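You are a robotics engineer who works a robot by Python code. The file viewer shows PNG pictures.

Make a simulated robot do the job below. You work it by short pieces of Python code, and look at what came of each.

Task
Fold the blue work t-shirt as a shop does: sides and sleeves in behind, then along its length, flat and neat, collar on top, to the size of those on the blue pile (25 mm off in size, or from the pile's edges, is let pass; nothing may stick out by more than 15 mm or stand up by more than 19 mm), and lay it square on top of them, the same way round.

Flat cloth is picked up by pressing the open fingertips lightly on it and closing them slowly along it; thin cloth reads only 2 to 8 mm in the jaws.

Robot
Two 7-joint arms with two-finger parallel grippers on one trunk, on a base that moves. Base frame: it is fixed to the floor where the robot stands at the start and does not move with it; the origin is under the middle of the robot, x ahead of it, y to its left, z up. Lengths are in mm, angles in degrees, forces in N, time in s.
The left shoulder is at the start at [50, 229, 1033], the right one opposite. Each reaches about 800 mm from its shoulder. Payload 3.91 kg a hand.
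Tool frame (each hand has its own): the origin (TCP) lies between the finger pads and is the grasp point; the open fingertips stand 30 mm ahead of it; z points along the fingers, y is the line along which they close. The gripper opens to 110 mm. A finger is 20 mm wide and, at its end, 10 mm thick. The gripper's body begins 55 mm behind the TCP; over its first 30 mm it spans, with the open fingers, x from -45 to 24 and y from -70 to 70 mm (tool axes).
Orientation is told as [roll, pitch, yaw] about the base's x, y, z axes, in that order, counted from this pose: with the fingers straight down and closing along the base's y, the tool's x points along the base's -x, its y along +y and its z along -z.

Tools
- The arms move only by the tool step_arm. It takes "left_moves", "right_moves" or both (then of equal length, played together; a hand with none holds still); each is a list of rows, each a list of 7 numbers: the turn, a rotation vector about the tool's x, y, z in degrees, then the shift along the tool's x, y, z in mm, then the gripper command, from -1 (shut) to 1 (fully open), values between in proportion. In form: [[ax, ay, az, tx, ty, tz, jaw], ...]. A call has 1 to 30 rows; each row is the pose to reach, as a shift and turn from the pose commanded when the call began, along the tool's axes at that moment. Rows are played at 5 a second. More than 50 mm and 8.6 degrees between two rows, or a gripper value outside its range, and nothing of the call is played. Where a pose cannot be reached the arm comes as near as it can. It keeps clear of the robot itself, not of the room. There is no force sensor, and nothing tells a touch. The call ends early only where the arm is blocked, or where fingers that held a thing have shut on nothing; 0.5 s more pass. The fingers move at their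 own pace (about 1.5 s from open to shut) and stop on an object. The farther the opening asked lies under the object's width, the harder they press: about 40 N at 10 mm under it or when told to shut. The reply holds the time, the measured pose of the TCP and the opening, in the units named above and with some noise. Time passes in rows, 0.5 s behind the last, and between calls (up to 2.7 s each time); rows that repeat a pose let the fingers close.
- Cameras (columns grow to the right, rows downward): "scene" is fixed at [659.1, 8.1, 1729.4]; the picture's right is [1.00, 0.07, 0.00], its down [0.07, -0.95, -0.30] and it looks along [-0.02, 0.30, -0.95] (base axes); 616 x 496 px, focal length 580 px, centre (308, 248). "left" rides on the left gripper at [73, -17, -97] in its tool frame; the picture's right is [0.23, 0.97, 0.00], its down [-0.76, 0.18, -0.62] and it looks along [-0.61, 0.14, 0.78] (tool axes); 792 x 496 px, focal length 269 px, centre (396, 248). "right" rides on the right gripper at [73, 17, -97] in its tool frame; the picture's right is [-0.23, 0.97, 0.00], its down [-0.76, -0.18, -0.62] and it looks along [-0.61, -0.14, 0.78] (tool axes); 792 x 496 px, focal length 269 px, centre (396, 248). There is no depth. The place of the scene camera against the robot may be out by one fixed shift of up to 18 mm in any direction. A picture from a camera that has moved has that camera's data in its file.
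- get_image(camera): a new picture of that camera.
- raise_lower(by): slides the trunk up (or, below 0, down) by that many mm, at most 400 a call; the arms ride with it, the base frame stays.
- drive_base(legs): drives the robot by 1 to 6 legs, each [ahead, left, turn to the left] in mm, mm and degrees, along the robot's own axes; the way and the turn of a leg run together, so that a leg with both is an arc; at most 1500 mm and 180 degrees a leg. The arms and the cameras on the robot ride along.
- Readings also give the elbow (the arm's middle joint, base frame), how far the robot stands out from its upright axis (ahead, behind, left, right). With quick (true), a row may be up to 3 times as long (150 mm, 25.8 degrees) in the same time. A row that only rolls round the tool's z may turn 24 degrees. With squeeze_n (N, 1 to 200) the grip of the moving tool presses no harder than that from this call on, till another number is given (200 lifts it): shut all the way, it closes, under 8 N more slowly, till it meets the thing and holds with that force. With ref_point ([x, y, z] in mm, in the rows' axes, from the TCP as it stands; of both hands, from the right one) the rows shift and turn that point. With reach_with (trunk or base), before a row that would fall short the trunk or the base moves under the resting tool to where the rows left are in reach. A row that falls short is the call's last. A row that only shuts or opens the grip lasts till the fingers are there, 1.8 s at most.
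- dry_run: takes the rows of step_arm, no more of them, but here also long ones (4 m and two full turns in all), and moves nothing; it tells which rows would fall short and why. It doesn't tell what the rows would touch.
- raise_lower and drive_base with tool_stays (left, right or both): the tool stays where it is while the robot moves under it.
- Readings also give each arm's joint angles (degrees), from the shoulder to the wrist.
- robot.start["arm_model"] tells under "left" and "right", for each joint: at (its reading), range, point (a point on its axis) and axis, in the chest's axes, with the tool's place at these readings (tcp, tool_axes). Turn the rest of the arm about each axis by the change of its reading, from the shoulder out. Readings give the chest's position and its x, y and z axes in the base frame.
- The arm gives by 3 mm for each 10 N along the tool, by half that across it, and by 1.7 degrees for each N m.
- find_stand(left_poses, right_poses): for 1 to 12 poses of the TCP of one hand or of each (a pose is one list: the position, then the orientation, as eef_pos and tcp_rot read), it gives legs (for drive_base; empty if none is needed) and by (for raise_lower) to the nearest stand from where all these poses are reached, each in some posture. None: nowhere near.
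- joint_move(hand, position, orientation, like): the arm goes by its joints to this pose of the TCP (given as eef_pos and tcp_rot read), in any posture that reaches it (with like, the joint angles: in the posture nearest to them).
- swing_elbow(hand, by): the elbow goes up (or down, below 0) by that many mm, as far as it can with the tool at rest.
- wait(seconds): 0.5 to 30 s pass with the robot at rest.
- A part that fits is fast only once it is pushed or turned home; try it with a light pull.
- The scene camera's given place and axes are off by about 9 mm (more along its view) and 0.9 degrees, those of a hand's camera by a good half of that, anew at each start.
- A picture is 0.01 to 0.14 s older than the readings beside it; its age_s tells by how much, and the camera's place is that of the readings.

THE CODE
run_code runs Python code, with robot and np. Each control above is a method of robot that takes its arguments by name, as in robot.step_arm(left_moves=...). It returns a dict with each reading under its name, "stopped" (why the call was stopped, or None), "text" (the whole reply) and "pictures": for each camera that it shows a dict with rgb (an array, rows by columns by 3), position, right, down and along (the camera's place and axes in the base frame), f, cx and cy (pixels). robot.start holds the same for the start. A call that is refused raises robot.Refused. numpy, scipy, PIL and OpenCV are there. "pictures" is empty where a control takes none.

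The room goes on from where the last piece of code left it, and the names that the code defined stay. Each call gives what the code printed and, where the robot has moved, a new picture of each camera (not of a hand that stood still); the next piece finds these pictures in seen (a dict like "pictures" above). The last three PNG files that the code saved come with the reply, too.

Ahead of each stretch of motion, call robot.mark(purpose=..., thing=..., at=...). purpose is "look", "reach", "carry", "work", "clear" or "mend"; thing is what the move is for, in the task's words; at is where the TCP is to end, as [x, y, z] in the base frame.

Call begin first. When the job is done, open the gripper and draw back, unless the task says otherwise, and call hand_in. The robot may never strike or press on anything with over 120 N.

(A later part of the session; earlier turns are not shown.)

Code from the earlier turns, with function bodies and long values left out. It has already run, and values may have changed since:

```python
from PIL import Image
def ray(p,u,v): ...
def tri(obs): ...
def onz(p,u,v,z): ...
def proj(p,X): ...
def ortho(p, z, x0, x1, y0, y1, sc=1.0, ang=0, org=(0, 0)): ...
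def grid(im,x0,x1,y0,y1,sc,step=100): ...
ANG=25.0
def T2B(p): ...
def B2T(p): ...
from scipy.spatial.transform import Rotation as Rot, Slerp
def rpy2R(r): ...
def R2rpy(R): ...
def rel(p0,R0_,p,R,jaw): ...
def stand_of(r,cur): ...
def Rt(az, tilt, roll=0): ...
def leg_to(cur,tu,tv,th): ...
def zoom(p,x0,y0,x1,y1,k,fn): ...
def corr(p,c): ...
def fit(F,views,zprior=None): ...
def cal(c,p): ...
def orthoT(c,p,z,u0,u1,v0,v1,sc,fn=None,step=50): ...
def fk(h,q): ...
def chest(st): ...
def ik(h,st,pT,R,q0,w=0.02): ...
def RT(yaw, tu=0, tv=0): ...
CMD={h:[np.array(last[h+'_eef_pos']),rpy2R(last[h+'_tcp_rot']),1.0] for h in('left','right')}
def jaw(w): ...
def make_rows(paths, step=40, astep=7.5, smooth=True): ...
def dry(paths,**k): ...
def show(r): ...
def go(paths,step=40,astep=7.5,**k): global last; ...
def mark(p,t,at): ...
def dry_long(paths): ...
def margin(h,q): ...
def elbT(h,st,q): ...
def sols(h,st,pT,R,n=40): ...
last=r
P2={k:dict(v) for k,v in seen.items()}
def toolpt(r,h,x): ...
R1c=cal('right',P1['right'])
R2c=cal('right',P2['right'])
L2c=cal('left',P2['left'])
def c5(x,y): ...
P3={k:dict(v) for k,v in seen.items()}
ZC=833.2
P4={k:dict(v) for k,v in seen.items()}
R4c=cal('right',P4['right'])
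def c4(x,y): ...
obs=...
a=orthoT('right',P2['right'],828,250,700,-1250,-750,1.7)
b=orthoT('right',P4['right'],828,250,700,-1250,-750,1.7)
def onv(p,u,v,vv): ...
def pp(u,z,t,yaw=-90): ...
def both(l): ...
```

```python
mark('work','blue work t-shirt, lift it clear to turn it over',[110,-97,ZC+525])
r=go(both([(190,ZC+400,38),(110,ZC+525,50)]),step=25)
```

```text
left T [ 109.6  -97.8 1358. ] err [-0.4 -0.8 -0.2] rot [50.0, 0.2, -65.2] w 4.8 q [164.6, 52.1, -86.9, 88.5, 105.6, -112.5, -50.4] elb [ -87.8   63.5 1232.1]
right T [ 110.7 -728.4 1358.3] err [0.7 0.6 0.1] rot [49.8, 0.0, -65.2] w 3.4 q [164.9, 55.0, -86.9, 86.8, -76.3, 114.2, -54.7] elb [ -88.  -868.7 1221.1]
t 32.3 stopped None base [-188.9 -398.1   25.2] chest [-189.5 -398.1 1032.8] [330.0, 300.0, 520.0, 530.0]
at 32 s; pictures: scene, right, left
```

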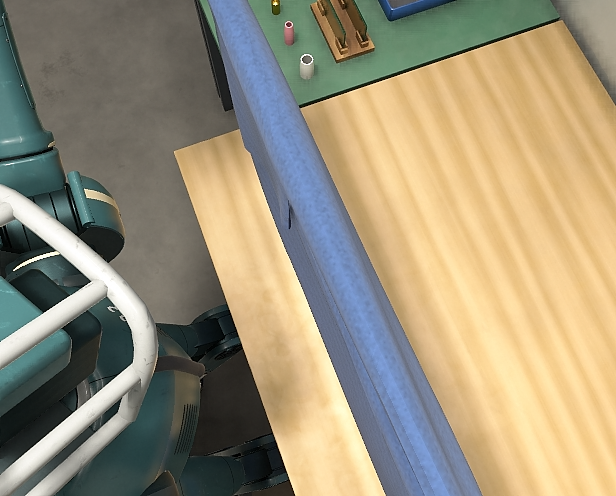

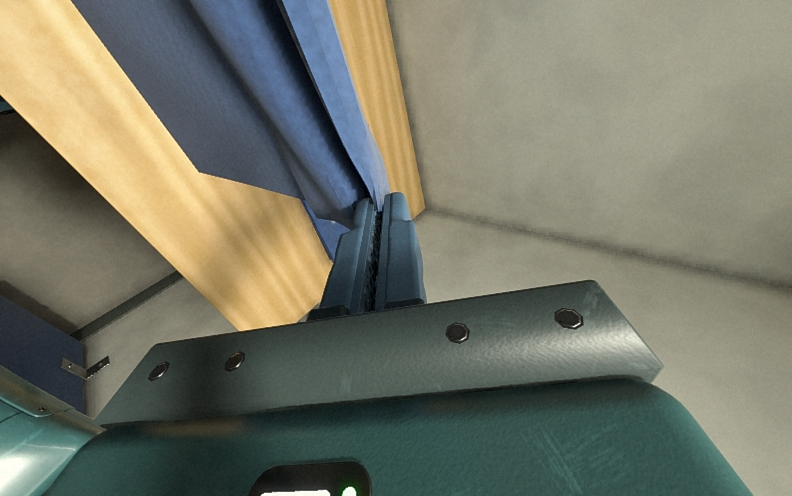

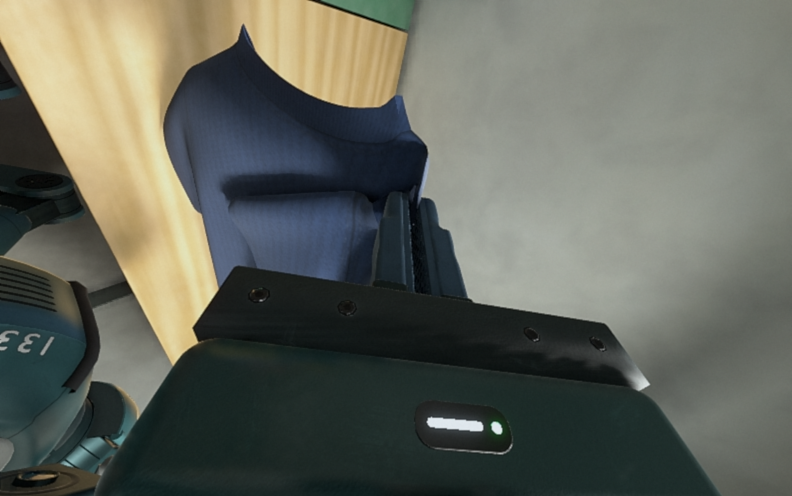

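```python
def drive(tu,tv,th,**k):
    global last
    cur=last['robot x, y, heading'];lg=leg_to(cur,tu,tv,th)
    r=robot.drive_base(legs=[lg],**k)
    new=r['robot x, y, heading']
    Rz=Rot.from_euler('z',new[2]-cur[2],degrees=True).as_matrix()
    for h in CMD:
        if k.get('tool_stays') in (h,'both'): continue
        CMD[h][0]=np.array([new[0],new[1],0])+Rz@(CMD[h][0]-[cur[0],cur[1],0]);CMD[h][1]=Rz@CMD[h][1]
    last=r
    if r['stopped']: print(r['text'])
    show(r);return r
mark('work','blue work t-shirt, turn it face down over the table edge',[-40,-97,ZC+525])
drive(-339,-398,0.2)
pth=both([(-32,ZC+430,42),(110,ZC+240,22)])
dry_long(both([(-32,ZC+430,42),(110,ZC+240,22),(285,ZC+40,0)]))
mark('work','blue work t-shirt, lay it face down',[110,-97,ZC+240])
r=go(pth,step=24)
```

```text
left T [ -38.9  -96.4 1357.9] err [ 2.1  2.6 -0.3] rot [50.0, 0.2, -65.0] w 4.8 q [164.6, 52.1, -86.9, 88.5, 105.6, -112.5, -50.5] elb [-236.4   64.2 1231.9]
right T [ -37.3 -727.8 1358.1] err [ 3.7  3.1 -0.1] rot [50.0, -0.1, -65.0] w 3.4 q [164.9, 55.1, -86.9, 87.0, -76.4, 114.1, -54.7] elb [-236.2 -869.2 1220. ]
t 34.7 stopped None base [-339.9 -400.    25.2] chest [-338.1 -397.7 1032.8] [330.0, 300.0, 520.0, 530.0]
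3 rows: every row is in reach
left T [ 112.  -93. 1073.] err [ 2.   4.  -0.2] rot [22.2, 0.3, -65.0] w 4.6 q [133.6, 61.4, -103.3, 105.5, 101.1, -92.9, -47.2] elb [-168.    95.3 1144.9]
right T [ 113.9 -726.1 1073.1] err [ 3.9  2.9 -0.1] rot [22.4, -0.2, -65.0] w 3.2 q [134.9, 65.0, -104.6, 104.6, -79.7, 93.6, -51.1] elb [-176.7 -898.1 1135.2]
t 39.2 stopped None base [-340.4 -400.    25.2] chest [-338.3 -397.6 1033.9] [490.0, 300.0, 560.0, 570.0]
at 39 s; pictures: scene, right, left
```

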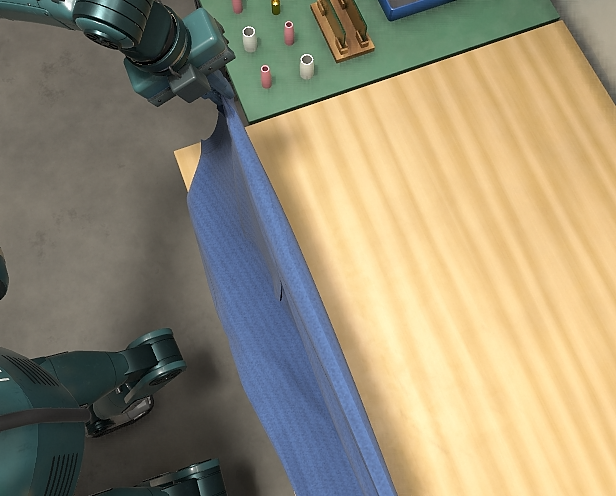

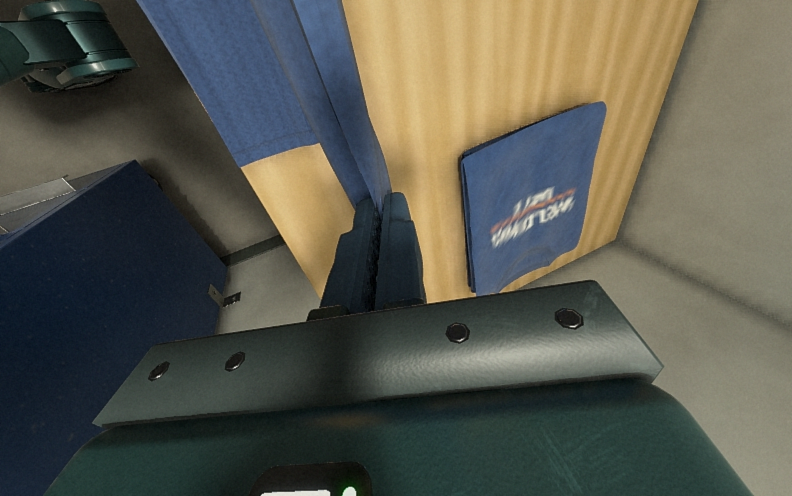

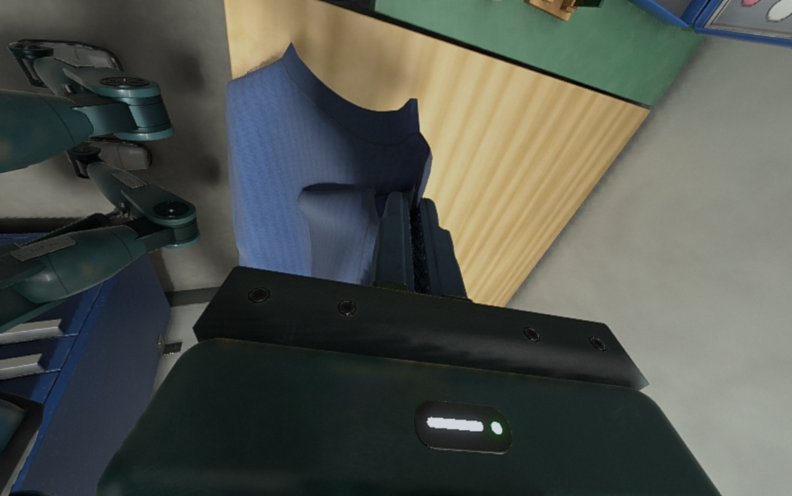

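```python
P5={k:dict(v) for k,v in seen.items()}
def sync():
    for h in CMD:
        CMD[h][0]=np.array(last[h+'_eef_pos']);CMD[h][1]=rpy2R(last[h+'_tcp_rot'])
sync()
mark('work','blue work t-shirt, lay it face down',[490,-97,ZC+40])
r=go({'left':[([280,-97,ZC+45],RT(-90,0),0)],'right':[([280,-730,ZC+45],RT(-90,0),0)]},step=22)
r=drive(-150,-400,0.2);sync()
```

```text
left T [279.4 -97.9 878. ] err [-0.6 -0.9 -0.2] rot [0.2, 0.1, -65.2] w 4.4 q [101.3, 28.9, -109.6, 47.7, 106.6, -86.3, -74.0] elb [ -14.2  -33.9 1081.1]
right T [ 279.3 -729.5  877.5] err [-0.7  0.5 -0.7] rot [-0.1, 0.0, -64.9] w 3.2 q [101.5, 32.0, -110.7, 46.0, -72.9, 86.6, -78.1] elb [ -17.1 -773.8 1079.9]
t 42.8 stopped None base [-340.4 -400.    25.2] chest [-338.6 -397.9 1032.6] [680.0, 300.0, 430.0, 440.0]
left T [466.6 -97.6 877.9] err [-3.5 -5.8 -0.3] rot [-0.3, -0.2, -65.2] w 4.4 q [101.1, 28.7, -109.4, 46.8, 106.9, -86.8, -74.5] elb [ 173.4  -34.1 1080. ]
right T [ 466.  -729.9  877.4] err [-6.2 -5.1 -0.8] rot [-0.4, 0.2, -64.9] w 3.2 q [101.3, 31.9, -110.6, 45.5, -72.7, 87.0, -78.4] elb [ 169.7 -772.8 1079. ]
t 45.1 stopped None base [-149.4 -397.    25.4] chest [-151.3 -397.6 1032.5] [680.0, 300.0, 420.0, 440.0]
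at 45 s; pictures: scene, right, left
```

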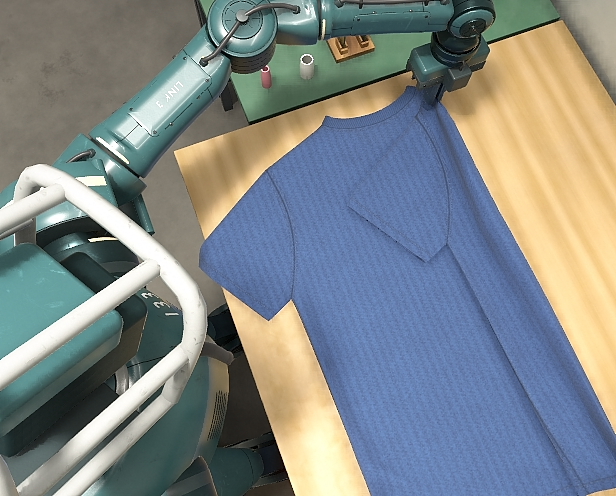

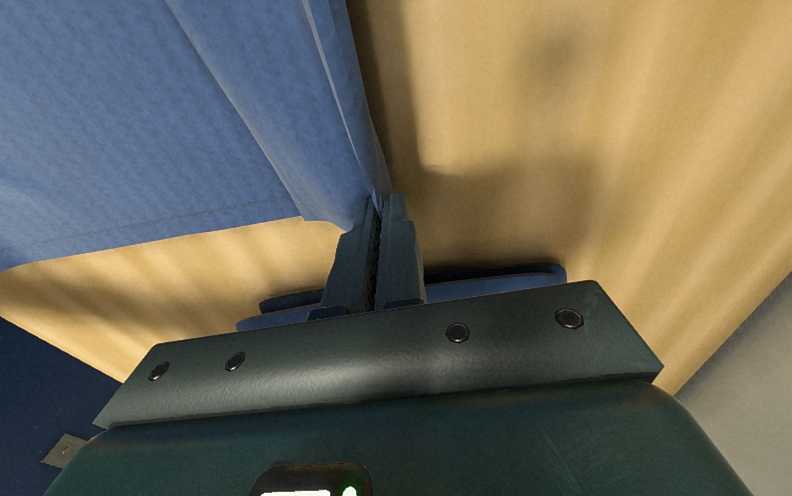

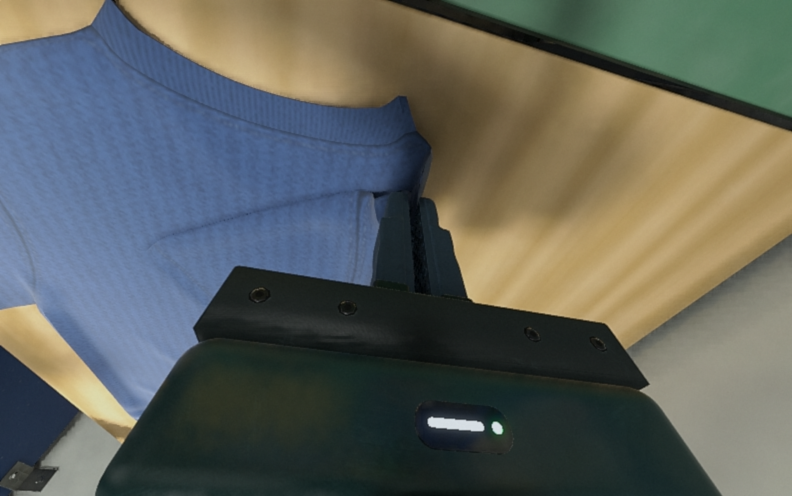

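```python
P6={k:dict(v) for k,v in seen.items()}
orthoT('scene',P6['scene'],801,-50,650,-800,0,1.4,'a.png')
orthoT('right',P6['right'],803,100,650,-900,-600,2.5,'b.png')
zoom(P6['right'],150,0,500,330,3,'c.png')
```

```text
at 45 s; pictures: a.png, b.png, c.png
```

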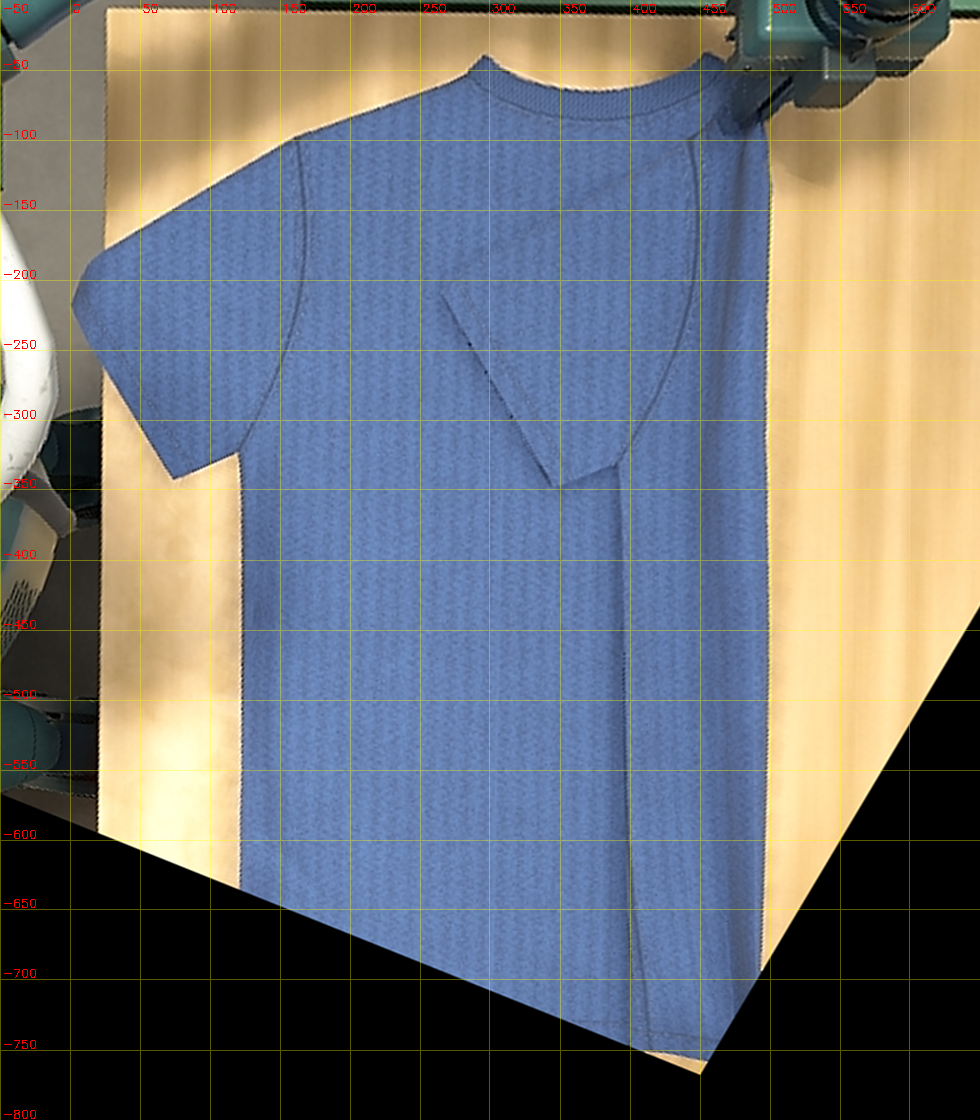

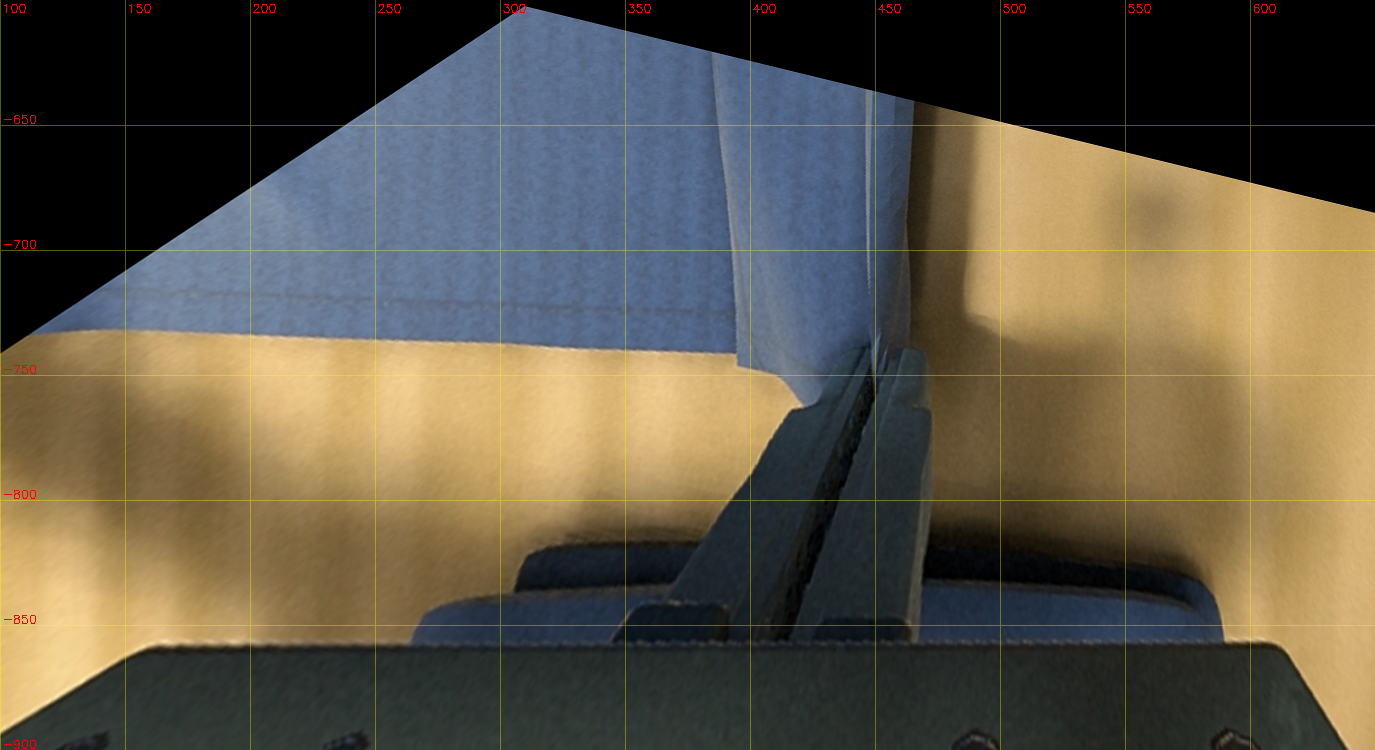

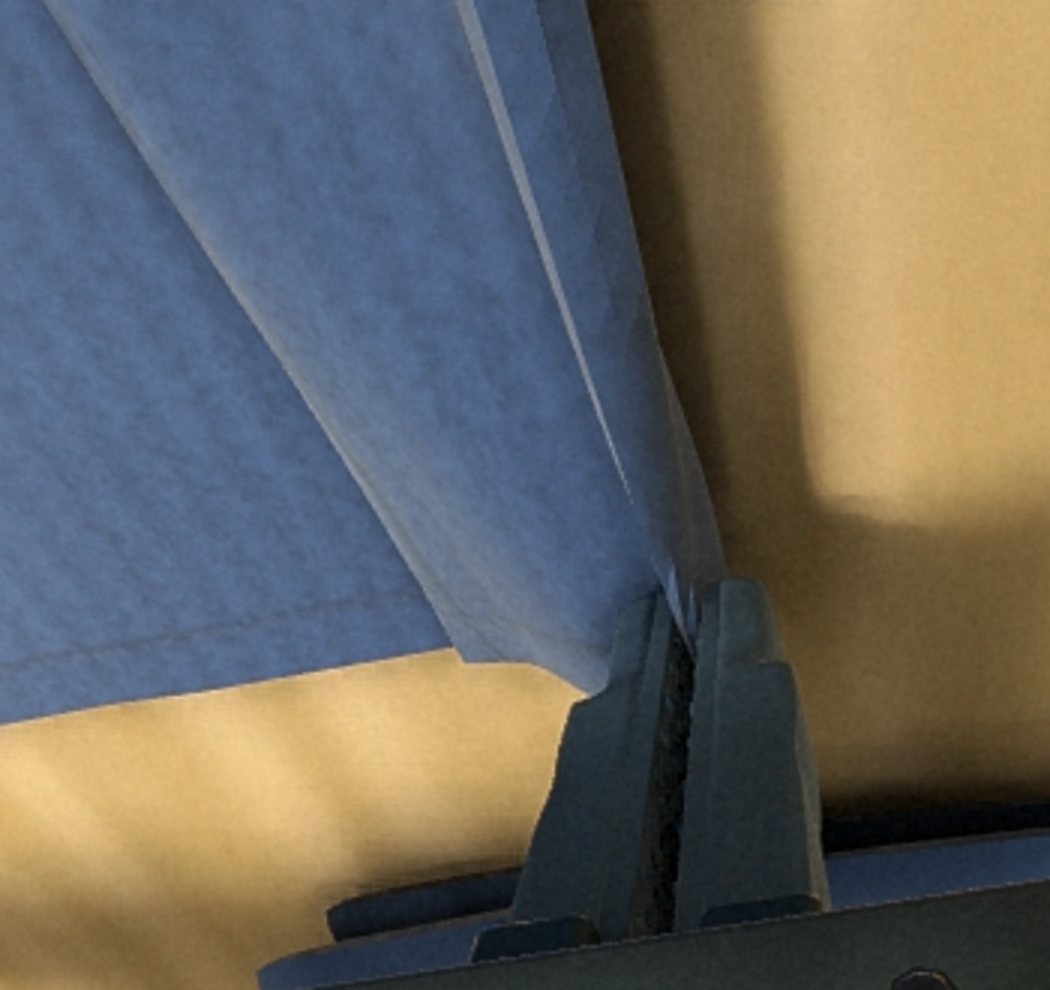

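```python
for u in (485,495,505,515):
    dry_long({'left':[([u,-97.6,ZC+7],RT(-90,0),0)],'right':[([u,-730,ZC+7],RT(-90,0),0)]})
```

```text
1 rows: every row is in reach
1 rows: every row is in reach
1 rows: right hand would fall short: row 1 (row 1: the arm is stretched; short by 3.0 mm and 0.0 degrees; no clear posture reaches the last pose from here; it does with the base 100.0 mm ahead and 0.0 to the left; it does with the tool turned by [6.0, -14.0, 0.0] degrees about the base axes; with reach_with the robot looks for a place from which the rows are in reach)
1 rows: left hand would fall short: row 1 (row 1: the arm is stretched; short by 13.0 mm and 0.0 degrees; no clear posture reaches the last pose from here; it does with the base 100.0 mm ahead and 0.0 to the left; it does with the tool turned by [28.0, -10.0, 0.0] degrees about the base axes; with reach_with the robot looks for a place from which the rows are in reach)
right hand would fall short: row 1 (row 1: joint 4 at its end (1 is at the shoulder); short by 16.0 mm and 0.0 degrees; no clear posture reaches the last pose from here; it does with the base 100.0 mm ahead and 0.0 to the left; it does with the tool turned by [13.0, -27.0, 0.0] degrees about the base axes; with reach_with the robot looks for a place from which the rows are in reach)
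at 45 s; pictures: scene
```

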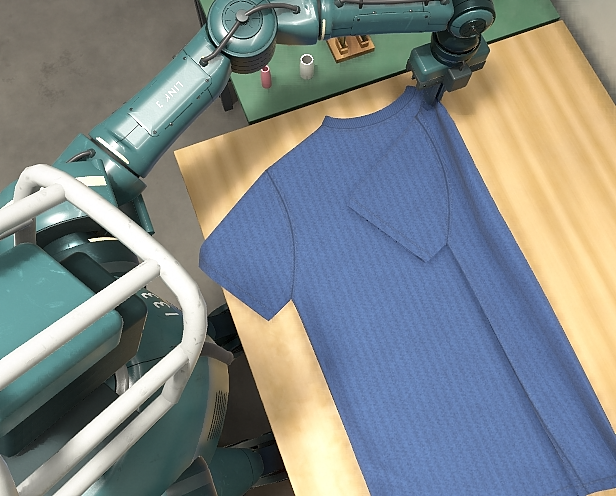

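```python
mark('work','blue work t-shirt, set the first fold down',[488,-98,ZC+8])
def two(l,vl,vr,du=0): return {'left':[([u,vl,z],RT(-90,t),w) for u,z,t,w in l],'right':[([u+du,vr,z],RT(-90,t),w) for u,z,t,w in l]}
r=go(two([(488,ZC+8,0,0)],-97.6,-730),step=12)
mark('clear','blue work t-shirt',[490,-98,ZC+80])
r=go(two([(491,ZC+8,1,16),(496,ZC+9,3,34),(497,ZC+35,5,40),(480,ZC+90,5,50)],-97.6,-730),step=[20,20,14,28])
```

```text
left T [487.7 -98.2 842.2] err [-0.3 -0.6  1. ] rot [0.0, 0.2, -65.2] w 4.4 q [95.1, 22.4, -108.3, 34.1, 106.0, -85.0, -80.2] elb [ 190.4  -66.3 1053.1]
right T [ 487.9 -730.   841.8] err [-0.1  0.   0.6] rot [0.0, 0.2, -64.9] w 3.2 q [95.3, 25.4, -109.8, 32.2, -72.4, 84.9, -84.5] elb [ 188.3 -740.3 1052.2]
t 46.5 stopped None base [-149.1 -397.    25.4] chest [-151.6 -397.6 1032.6] [700.0, 300.0, 390.0, 410.0]
left T [479.8 -97.5 922.8] err [-0.2  0.1 -0.4] rot [5.0, 0.1, -65.2] w 49.6 q [104.9, 28.8, -107.9, 47.0, 105.2, -86.5, -74.3] elb [ 170.1  -33.6 1099.2]
right T [ 479.3 -729.4  922.1] err [-0.7  0.6 -1.1] rot [5.1, -0.1, -64.9] w 49.8 q [105.3, 32.2, -109.1, 46.0, -74.5, 86.4, -77.9] elb [ 165.7 -774.2 1099.2]
t 49.2 stopped None base [-149.1 -397.    25.4] chest [-151.1 -397.5 1033. ] [680.0, 300.0, 420.0, 440.0]
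at 49 s; pictures: scene, right, left
```

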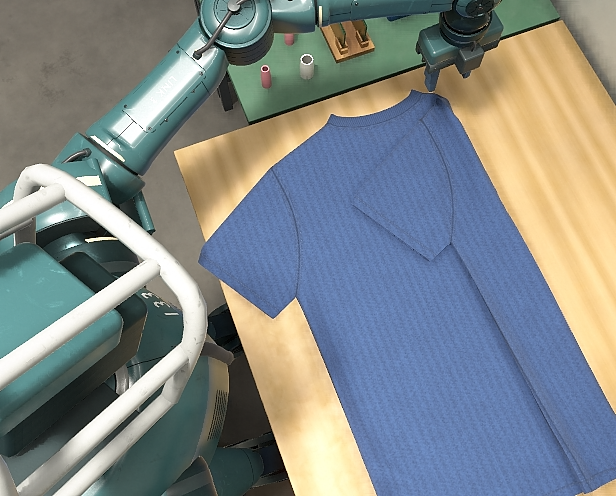

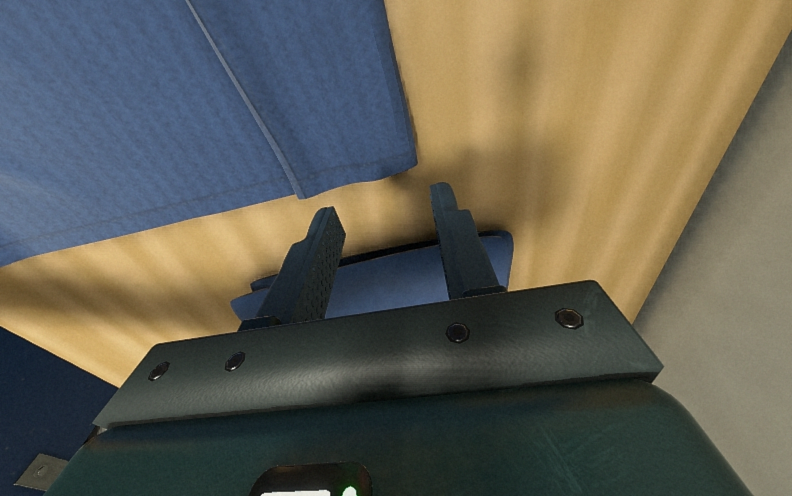

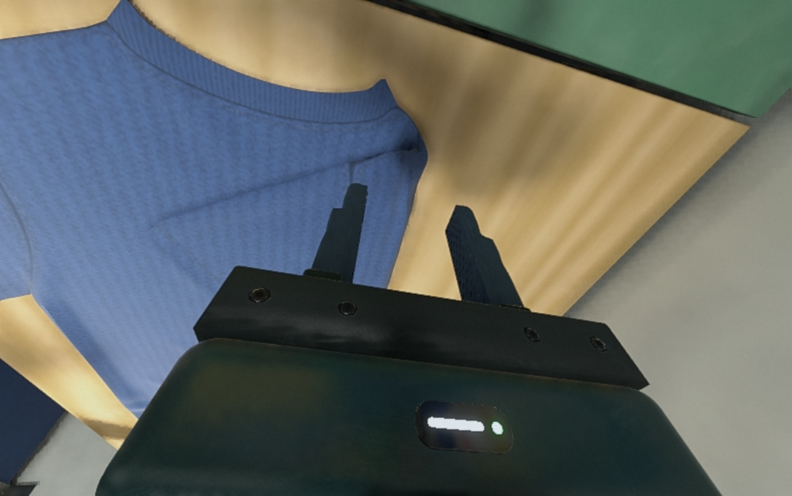

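```python
P7={k:dict(v) for k,v in seen.items()}
orthoT('scene',P7['scene'],803,-50,650,-800,0,1.4,'a.png')
a=orthoT('right',P7['right'],805,80,650,-900,-600,2.2);b=orthoT('left',P7['left'],805,80,650,-330,0,2.2)
Image.fromarray(np.vstack([b,a])).save('b.png')
zoom(P7['left'],250,40,520,290,4,'c.png')
```

```text
at 49 s; pictures: a.png, b.png, c.png
```

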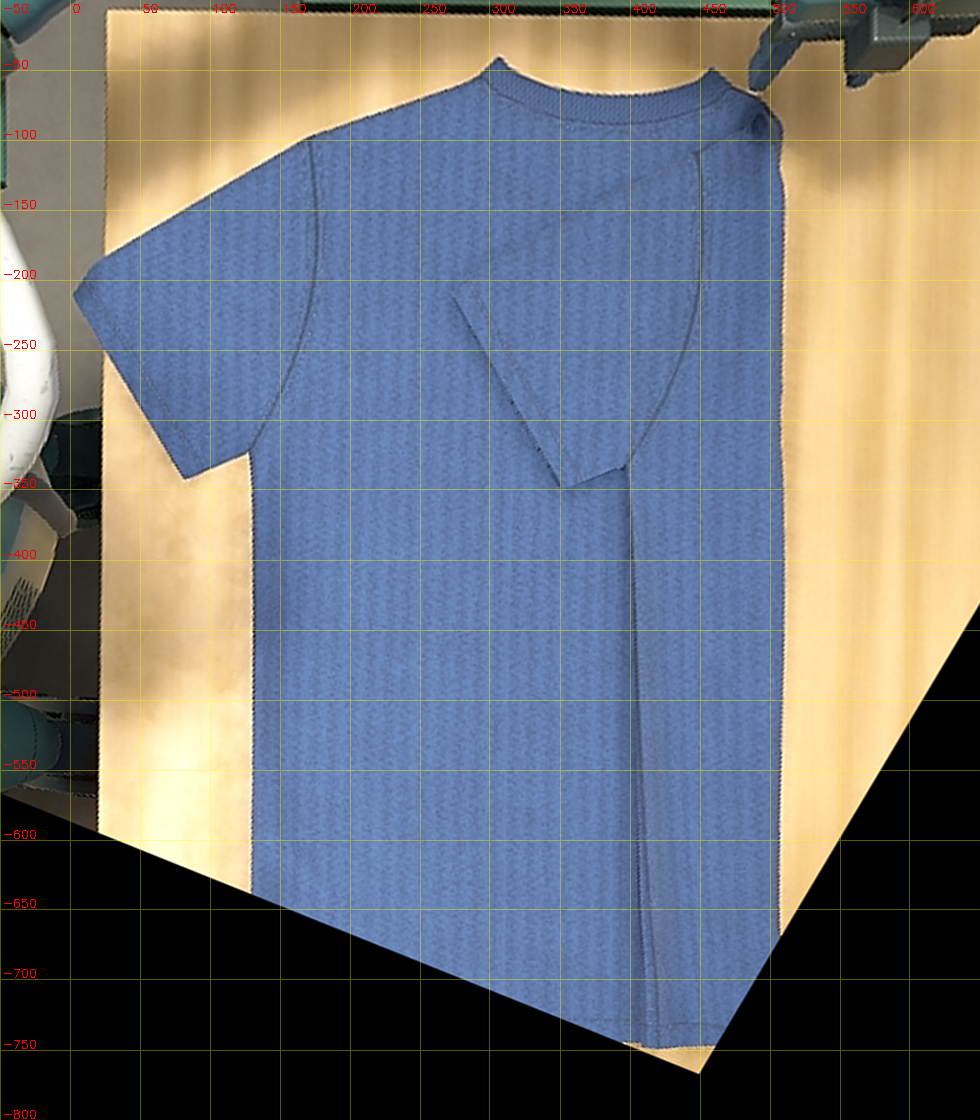

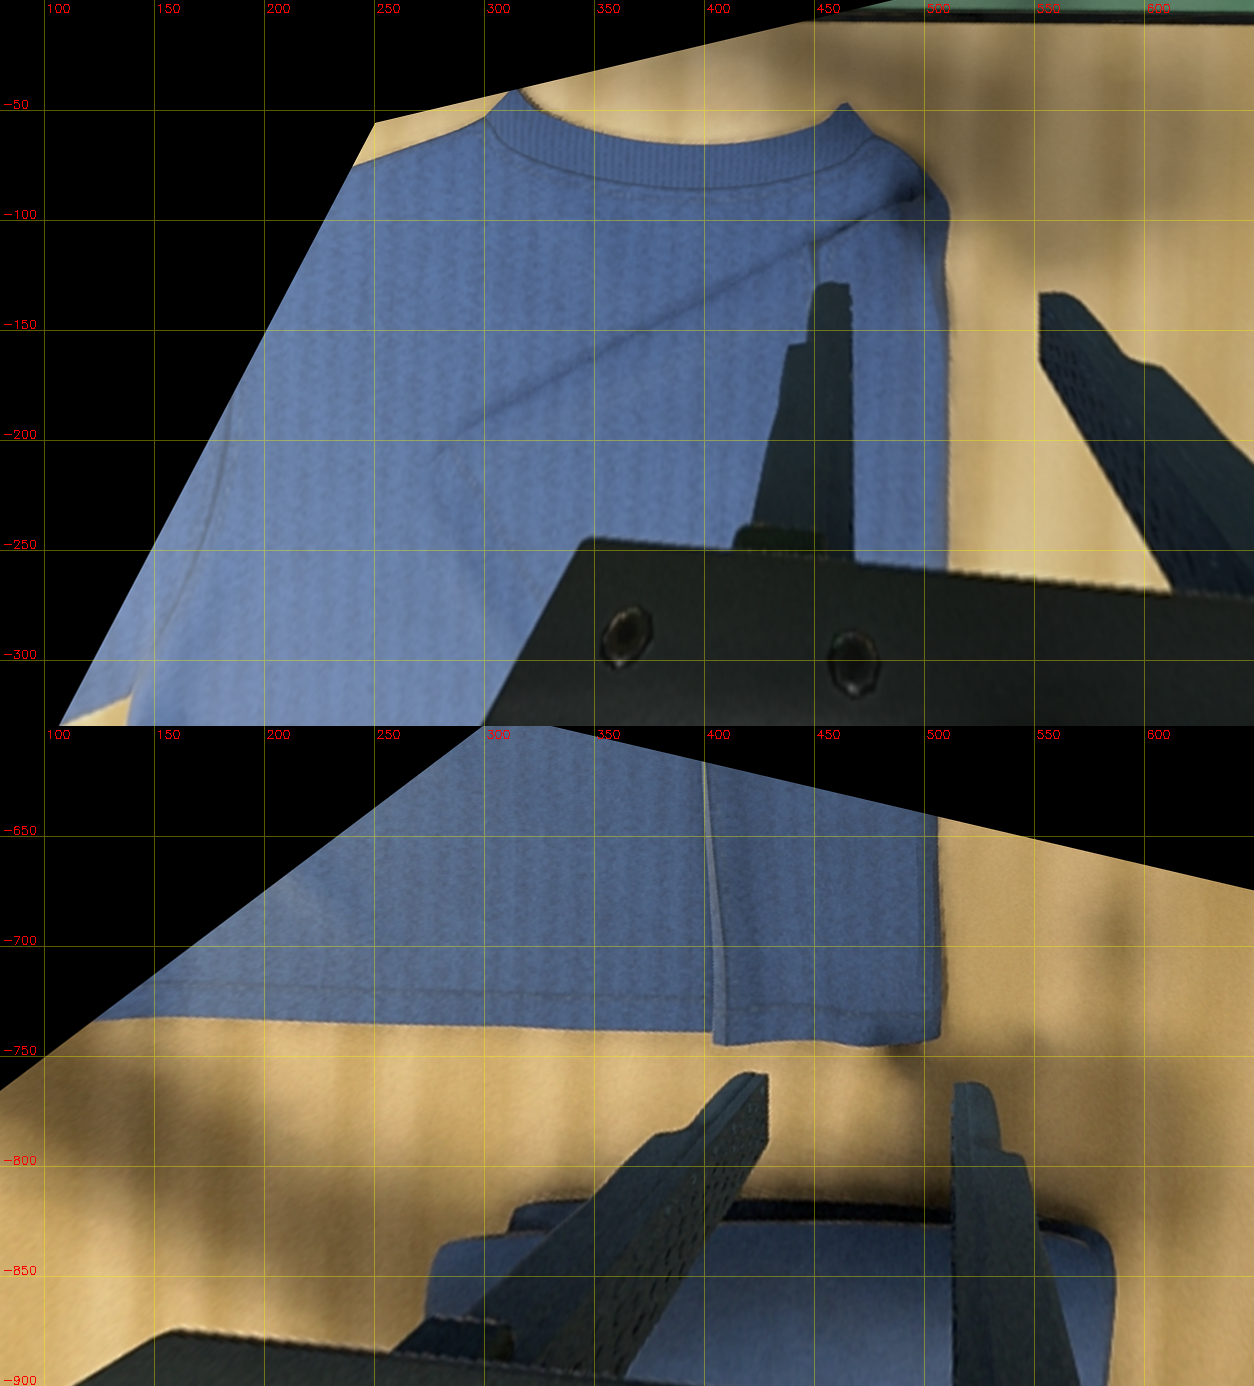

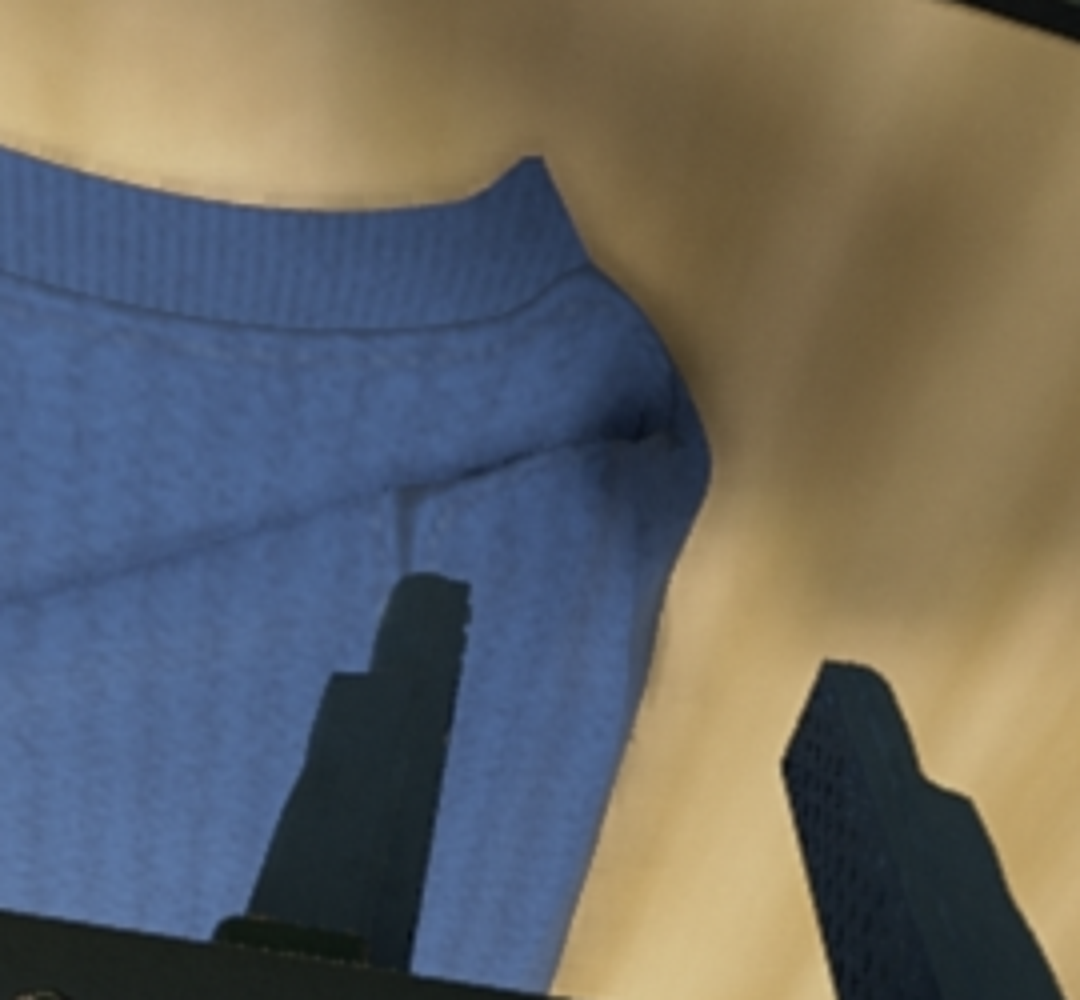

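```python
def here():
    c=B2T(last['chest position']);return (c[0],c[1],last['robot x, y, heading'][2]-ANG,c[2])
def as_if(st,paths):
    # targets as they would stand to the robot, were it at stand st
    c0,R0_=chest(here());c1,R1_=chest(st);M=R0_@R1_.T
    return {h:[(B2T(c0+M@(T2B(p)-c1)),M@R,w) for p,R,w in l] for h,l in paths.items()}
for st in [(-215,-230,0,1033),(-215,-200,-5,1033),(-200,-240,0,1033)]:
    print('stand',st)
    L=[([60,-218,ZC+110],RT(-90),44),([60,-218,ZC],RT(-90),44),([230,-218,ZC+145],RT(-90),0),([385,-218,ZC+12],RT(-90,12),0),([450,-218,ZC+15],RT(-90,30),40),([470,-150,ZC+110],RT(-135,30),40),([485,-110,ZC+60],RT(-180,35),60),([485,-110,ZC],RT(-180,35),60)]
    Rr=[([145,-715,ZC+110],RT(-90),44),([145,-715,ZC],RT(-90,4),44),([230,-715,ZC+60],RT(-90),0),([300,-715,ZC+8],RT(-90,-15),0),([335,-715,ZC+15],RT(-90,0),40),([300,-400,ZC+110],RT(-135,0),40),([262,-110,ZC+60],RT(-180,0),60),([262,-110,ZC],RT(-180,0),60)]
    dry_long(as_if(st,{'left':L,'right':Rr}))
    for h,l in(('left',L),('right',Rr)):
        q=np.array(last[h+'_joint angles'])
        for p,R,w in l:
            q,e=ik(h,st,p,R,q);print(h,p,q.round(),'e',round(e,1),'elb',elbT(h,st,q).round())
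```

```text
stand (-215, -230, 0, 1033)
8 rows: left hand would fall short: row 8 (row 8: the arm would meet the other arm; short by 55.0 mm and 0.0 degrees; another posture of the arm reaches the last pose; with reach_with the robot looks for a place from which the rows are in reach)
right hand would fall short: row 7, 8 (row 7: the arm would meet the other arm; short by 19.0 mm and 3.0 degrees; another posture of the arm reaches the last pose; with reach_with the robot looks for a place from which the rows are in reach)
left [60, -218, 943.2] [ 128.   17. -102.  123.  122.  -72.    6.] e 0.0 elb [  75.   70. 1217.]
left [60, -218, 833.2] [ 118.   11. -115.  126.  104.  -60.   15.] e 0.0 elb [ 111.   39. 1171.]
left [230, -218, 978.2] [ 120.   14. -104.   87.  119.  -86.  -22.] e 0.0 elb [ 103.   54. 1181.]
left [385, -218, 845.2] [ 102.    2. -115.   57.  104.  -69.  -38.] e 0.0 elb [ 140.   -7. 1091.]
left [450, -218, 848.2] [ 101.   -0. -120.   53.   92.  -55.  -32.] e 0.0 elb [ 141.  -20. 1085.]
left [470, -150, 943.2] [ 108.    8. -114.   52.   97.  -63.  -90.] e 0.0 elb [ 131.   25. 1123.]
left [485, -110, 893.2] [ 105.   14. -118.   58.   89.  -52. -130.] e 0.0 elb [ 132.   57. 1103.]
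left [485, -110, 833.2] [ 100.   13. -121.   58.   85.  -47. -127.] e 0.0 elb [ 138.   53. 1075.]
right [145, -715, 943.2] [117.  88. -99. 102. -85. 107. -75.] e 0.0 elb [-137. -768. 1044.]
right [145, -715, 833.2] [ 108.   94. -109.  108.  -92.   86.  -76.] e 0.0 elb [-164. -770. 1026.]
right [230, -715, 893.2] [ 110.   74. -106.   86.  -85.   94.  -79.] e 0.0 elb [ -68. -752. 1063.]
right [300, -715, 841.2] [  97.   49. -107.   48.  -79.   99.  -93.] e 0.0 elb [  52. -681. 1052.]
right [335, -715, 848.2] [  98.   53. -104.   54.  -81.   86.  -90.] e 0.0 elb [  36. -695. 1055.]
right [300, -400, 943.2] [ 112.   33. -105.   84.  -71.   89.    4.] e 0.0 elb [  87. -612. 1130.]
right [262, -110, 893.2] [ 107.  -12. -106.   58.  -66.   83.   66.] e 0.0 elb [ 123. -375. 1113.]
right [262, -110, 833.2] [ 101.  -13. -110.   59.  -69.   77.   67.] e 0.0 elb [ 129. -373. 1083.]
stand (-215, -200, -5, 1033)
8 rows: left hand would fall short: row 8 (row 8: the arm would meet the other arm; short by 55.0 mm and 0.0 degrees; another posture of the arm reaches the last pose; with reach_with the robot looks for a place from which the rows are in reach)
right hand would fall short: row 7, 8 (row 7: the arm would meet the other arm; short by 19.0 mm and 3.0 degrees; another posture of the arm reaches the last pose; with reach_with the robot looks for a place from which the rows are in reach)
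left [60, -218, 943.2] [ 129.   15. -103.  122.  123.  -71.   11.] e 0.0 elb [  97.   67. 1222.]
left [60, -218, 833.2] [ 119.    9. -116.  125.  105.  -58.   20.] e 0.0 elb [ 130.   30. 1178.]
left [230, -218, 978.2] [ 121.   15. -106.   88.  120.  -85.  -18.] e 0.0 elb [ 123.   62. 1186.]
left [385, -218, 845.2] [ 104.    5. -117.   61.  105.  -69.  -33.] e 0.0 elb [ 158.    8. 1098.]
left [450, -218, 848.2] [ 103.    3. -122.   57.   92.  -56.  -27.] e 0.0 elb [ 158.   -6. 1094.]
left [470, -150, 943.2] [ 111.   12. -117.   58.   96.  -63.  -84.] e 0.0 elb [ 148.   45. 1133.]
left [485, -110, 893.2] [ 108.   18. -122.   64.   88.  -52. -123.] e 0.0 elb [ 150.   76. 1115.]
left [485, -110, 833.2] [ 103.   17. -124.   63.   84.  -47. -119.] e 0.0 elb [ 157.   71. 1087.]
right [145, -715, 943.2] [ 118.   80. -104.   94.  -84.  103.  -81.] e 0.0 elb [-146. -739. 1062.]
right [145, -715, 833.2] [ 108.   85. -111.  100.  -90.   83.  -81.] e 0.0 elb [-167. -743. 1040.]
right [230, -715, 893.2] [ 109.   66. -109.   76.  -82.   91.  -86.] e 0.0 elb [ -71. -718. 1075.]
right [300, -715, 841.2] [  93.   35. -108.   25.  -78.  100. -106.] e 0.1 elb [  66. -615. 1042.]
right [335, -715, 848.2] [  95.   41. -105.   36.  -79.   87. -100.] e 0.0 elb [  44. -642. 1051.]
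right [300, -400, 943.2] [ 112.   29. -107.   79.  -70.   89.   -3.] e 0.0 elb [  65. -587. 1134.]
right [262, -110, 893.2] [ 108.  -14. -108.   58.  -63.   82.   62.] e 0.0 elb [ 106. -364. 1118.]
right [262, -110, 833.2] [ 102.  -15. -112.   59.  -66.   76.   63.] e 0.0 elb [ 112. -362. 1089.]
stand (-200, -240, 0, 1033)
8 rows: left hand would fall short: row 8 (row 8: the arm would meet the other arm; short by 55.0 mm and 0.0 degrees; another posture of the arm reaches the last pose; with reach_with the robot looks for a place from which the rows are in reach)
right hand would fall short: row 7, 8 (row 7: the arm would meet the other arm; short by 19.0 mm and 3.0 degrees; another posture of the arm reaches the last pose; with reach_with the robot looks for a place from which the rows are in reach)
left [60, -218, 943.2] [ 130.   18. -102.  126.  123.  -71.    8.] e 0.0 elb [  83.   68. 1222.]
left [60, -218, 833.2] [ 119.   12. -115.  130.  103.  -58.   18.] e 0.0 elb [ 122.   33. 1177.]
left [230, -218, 978.2] [ 121.   16. -105.   92.  120.  -85.  -20.] e 0.0 elb [ 112.   58. 1185.]
left [385, -218, 845.2] [ 104.    6. -115.   65.  103.  -68.  -34.] e 0.0 elb [ 153.    3. 1099.]
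left [450, -218, 848.2] [ 104.    3. -120.   61.   90.  -55.  -28.] e 0.0 elb [ 154.  -10. 1096.]
left [470, -150, 943.2] [ 110.   12. -115.   60.   95.  -62.  -86.] e 0.0 elb [ 141.   37. 1132.]
left [485, -110, 893.2] [ 107.   18. -119.   65.   87.  -52. -127.] e 0.0 elb [ 140.   66. 1112.]
left [485, -110, 833.2] [ 102.   17. -122.   65.   83.  -46. -122.] e 0.0 elb [ 148.   61. 1084.]
right [145, -715, 943.2] [116.  90. -98. 107. -85. 108. -73.] e 0.0 elb [-133. -779. 1038.]
right [145, -715, 833.2] [ 108.   96. -109.  112.  -93.   86.  -74.] e 0.0 elb [-162. -779. 1022.]
right [230, -715, 893.2] [ 111.   77. -106.   91.  -85.   94.  -76.] e 0.0 elb [ -65. -767. 1059.]
right [300, -715, 841.2] [  98.   53. -107.   56.  -80.   99.  -88.] e 0.0 elb [  50. -706. 1055.]
right [335, -715, 848.2] [  99.   57. -104.   62.  -82.   86.  -86.] e 0.0 elb [  35. -717. 1056.]
right [300, -400, 943.2] [ 113.   34. -105.   88.  -71.   89.    7.] e 0.0 elb [ 100. -625. 1132.]
right [262, -110, 893.2] [ 107.  -13. -106.   60.  -65.   82.   69.] e 0.0 elb [ 136. -381. 1116.]
right [262, -110, 833.2] [ 102.  -13. -110.   61.  -69.   77.   70.] e 0.0 elb [ 142. -379. 1086.]
at 49 s; pictures: scene
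```

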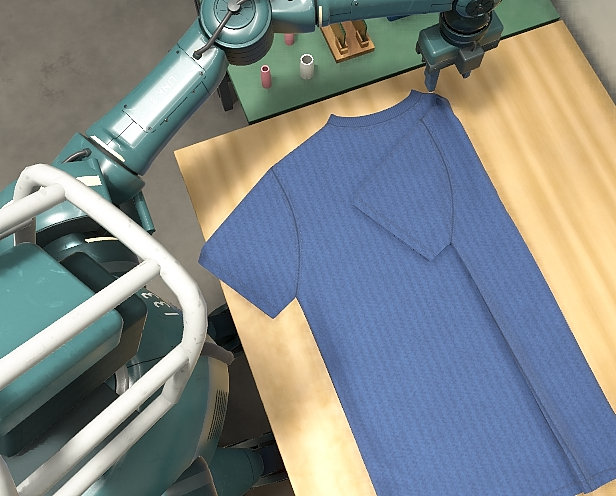

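```python
st=(-200,-240,0,1033)
for (yl,tl,yr,tr) in [(-180,15,0,0),(-180,20,-180,15),(-180,25,0,10),(0,15,0,0),(-180,30,-180,25),(-180,10,-180,0)]:
    L=[([450,-218,ZC+65],RT(-90,30),40),([485,-110,ZC+60],RT(yl,tl),60),([485,-110,ZC],RT(yl,tl),60),([485,-200,ZC+200],RT(yl,tl),0)]
    Rr=[([335,-715,ZC+65],RT(-90,0),40),([262,-110,ZC+60],RT(yr,tr),60),([262,-110,ZC],RT(yr,tr),60),([262,-200,ZC+200],RT(yr,tr),0)]
    print(yl,tl,yr,tr);dry_long(as_if(st,{'left':L,'right':Rr}))
```

```text
-180 15 0 0
4 rows: left hand would fall short: row 4 (row 4: the arm would meet the other arm; short by 123.0 mm and 0.0 degrees; no clear posture reaches the last pose from here; it does with the base 100.0 mm ahead and 0.0 to the left; it does with the tool turned by [13.0, -27.0, 0.0] degrees about the base axes; with reach_with the robot looks for a place from which the rows are in reach)
right hand would fall short: row 4 (row 4: the arm would meet the other arm; short by 67.0 mm and 0.0 degrees; another posture of the arm reaches the last pose; with reach_with the robot looks for a place from which the rows are in reach)
-180 20 -180 15
4 rows: left hand would fall short: row 4 (row 4: the arm is stretched; short by 37.0 mm and 0.0 degrees; the last pose is in reach with the trunk moved by 100.0 mm; with reach_with the robot looks for a place from which the rows are in reach)
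right hand would fall short: row 4 (row 4: the arm would meet the other arm; short by 34.0 mm and 0.0 degrees; another posture of the arm reaches the last pose; with reach_with the robot looks for a place from which the rows are in reach)
-180 25 0 10
4 rows: right hand would fall short: row 4 (row 4: the arm would meet the other arm; short by 11.0 mm and 0.0 degrees; another posture of the arm reaches the last pose; with reach_with the robot looks for a place from which the rows are in reach)
0 15 0 0
4 rows: left hand would fall short: row 4 (row 4: the arm would meet the other arm; short by 125.0 mm and 0.0 degrees; no clear posture reaches the last pose from here; it does with the base 100.0 mm ahead and 0.0 to the left; it does with the tool turned by [13.0, -27.0, 0.0] degrees about the base axes; with reach_with the robot looks for a place from which the rows are in reach)
right hand would fall short: row 4 (row 4: the arm would meet the other arm; short by 67.0 mm and 0.0 degrees; another posture of the arm reaches the last pose; with reach_with the robot looks for a place from which the rows are in reach)
-180 30 -180 25
4 rows: every row is in reach
-180 10 -180 0
4 rows: left hand would fall short: row 4 (row 4: the arm is stretched; short by 176.0 mm and 0.0 degrees; no clear posture reaches the last pose from here; it does with the base 100.0 mm ahead and 0.0 to the left; it does with the tool turned by [13.0, -27.0, 0.0] degrees about the base axes; with reach_with the robot looks for a place from which the rows are in reach)
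right hand would fall short: row 2 (row 2: the arm would meet the other arm; short by 13.0 mm and 2.0 degrees; another posture of the arm reaches the last pose; with reach_with the robot looks for a place from which the rows are in reach)
at 49 s; pictures: scene
```

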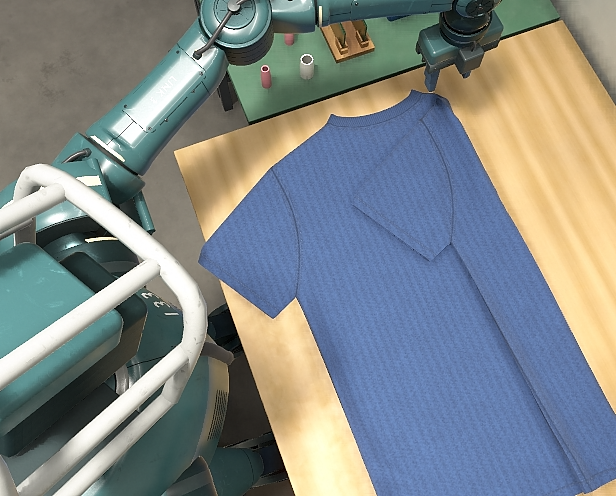

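```python
st=(-200,-240,0.2,here()[3])
mark('reach','blue work t-shirt, near sleeve and hem corner',[62,-218,ZC+100])
pth=as_if(st,{'left':[([66,-218,ZC+100],RT(-90),44)],'right':[([146,-712,ZC+100],RT(-90,4),44)]})
r=go(pth,step=40)
r=drive(-198,-240,0.2);sync()
P8={k:dict(v) for k,v in {c:robot.get_image(camera=c)['pictures'][c] for c in('scene','left','right')}.items()}
a=orthoT('left',P8['left'],803,-30,330,-380,-100,3);b=orthoT('right',P8['right'],803,-30,330,-800,-600,3)
Image.fromarray(np.vstack([a,b])).save('a.png')
```

```text
left T [ 114.1 -374.5  932.6] err [-0.7  0.  -0.6] rot [0.2, 0.0, -64.7] w 43.6 q [122.8, 19.0, -98.6, 126.2, 117.2, -74.8, 11.0] elb [ 150.1  -83.8 1191.9]
right T [ 195.9 -867.6  932.6] err [-0.6  0.7 -0.6] rot [3.9, -0.1, -64.8] w 43.8 q [128.1, 93.5, -109.5, 110.2, -86.8, 104.4, -72.5] elb [ -93.9 -936.6 1027. ]
t 52.4 stopped None base [-149.1 -397.    25.4] chest [-151.1 -397.5 1032.4] [400.0, 300.0, 370.0, 600.0]
left T [  66.5 -221.7  932.4] err [-2.1 -0.4 -0.8] rot [0.2, -0.1, -65.1] w 43.6 q [122.8, 19.1, -98.6, 126.2, 117.1, -74.7, 11.0] elb [ 104.3   68.7 1192.2]
right T [ 145.1 -714.8  932.2] err [-1.7  0.7 -1. ] rot [3.9, -0.1, -65.1] w 43.8 q [128.1, 93.5, -109.5, 110.2, -86.9, 104.4, -72.5] elb [-144.9 -782.6 1027.1]
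t 54.5 stopped None base [-195.5 -241.8   25. ] chest [-199.2 -243.  1032.3] [400.0, 300.0, 370.0, 600.0]
at 54 s; pictures: scene, right, left, a.png
```

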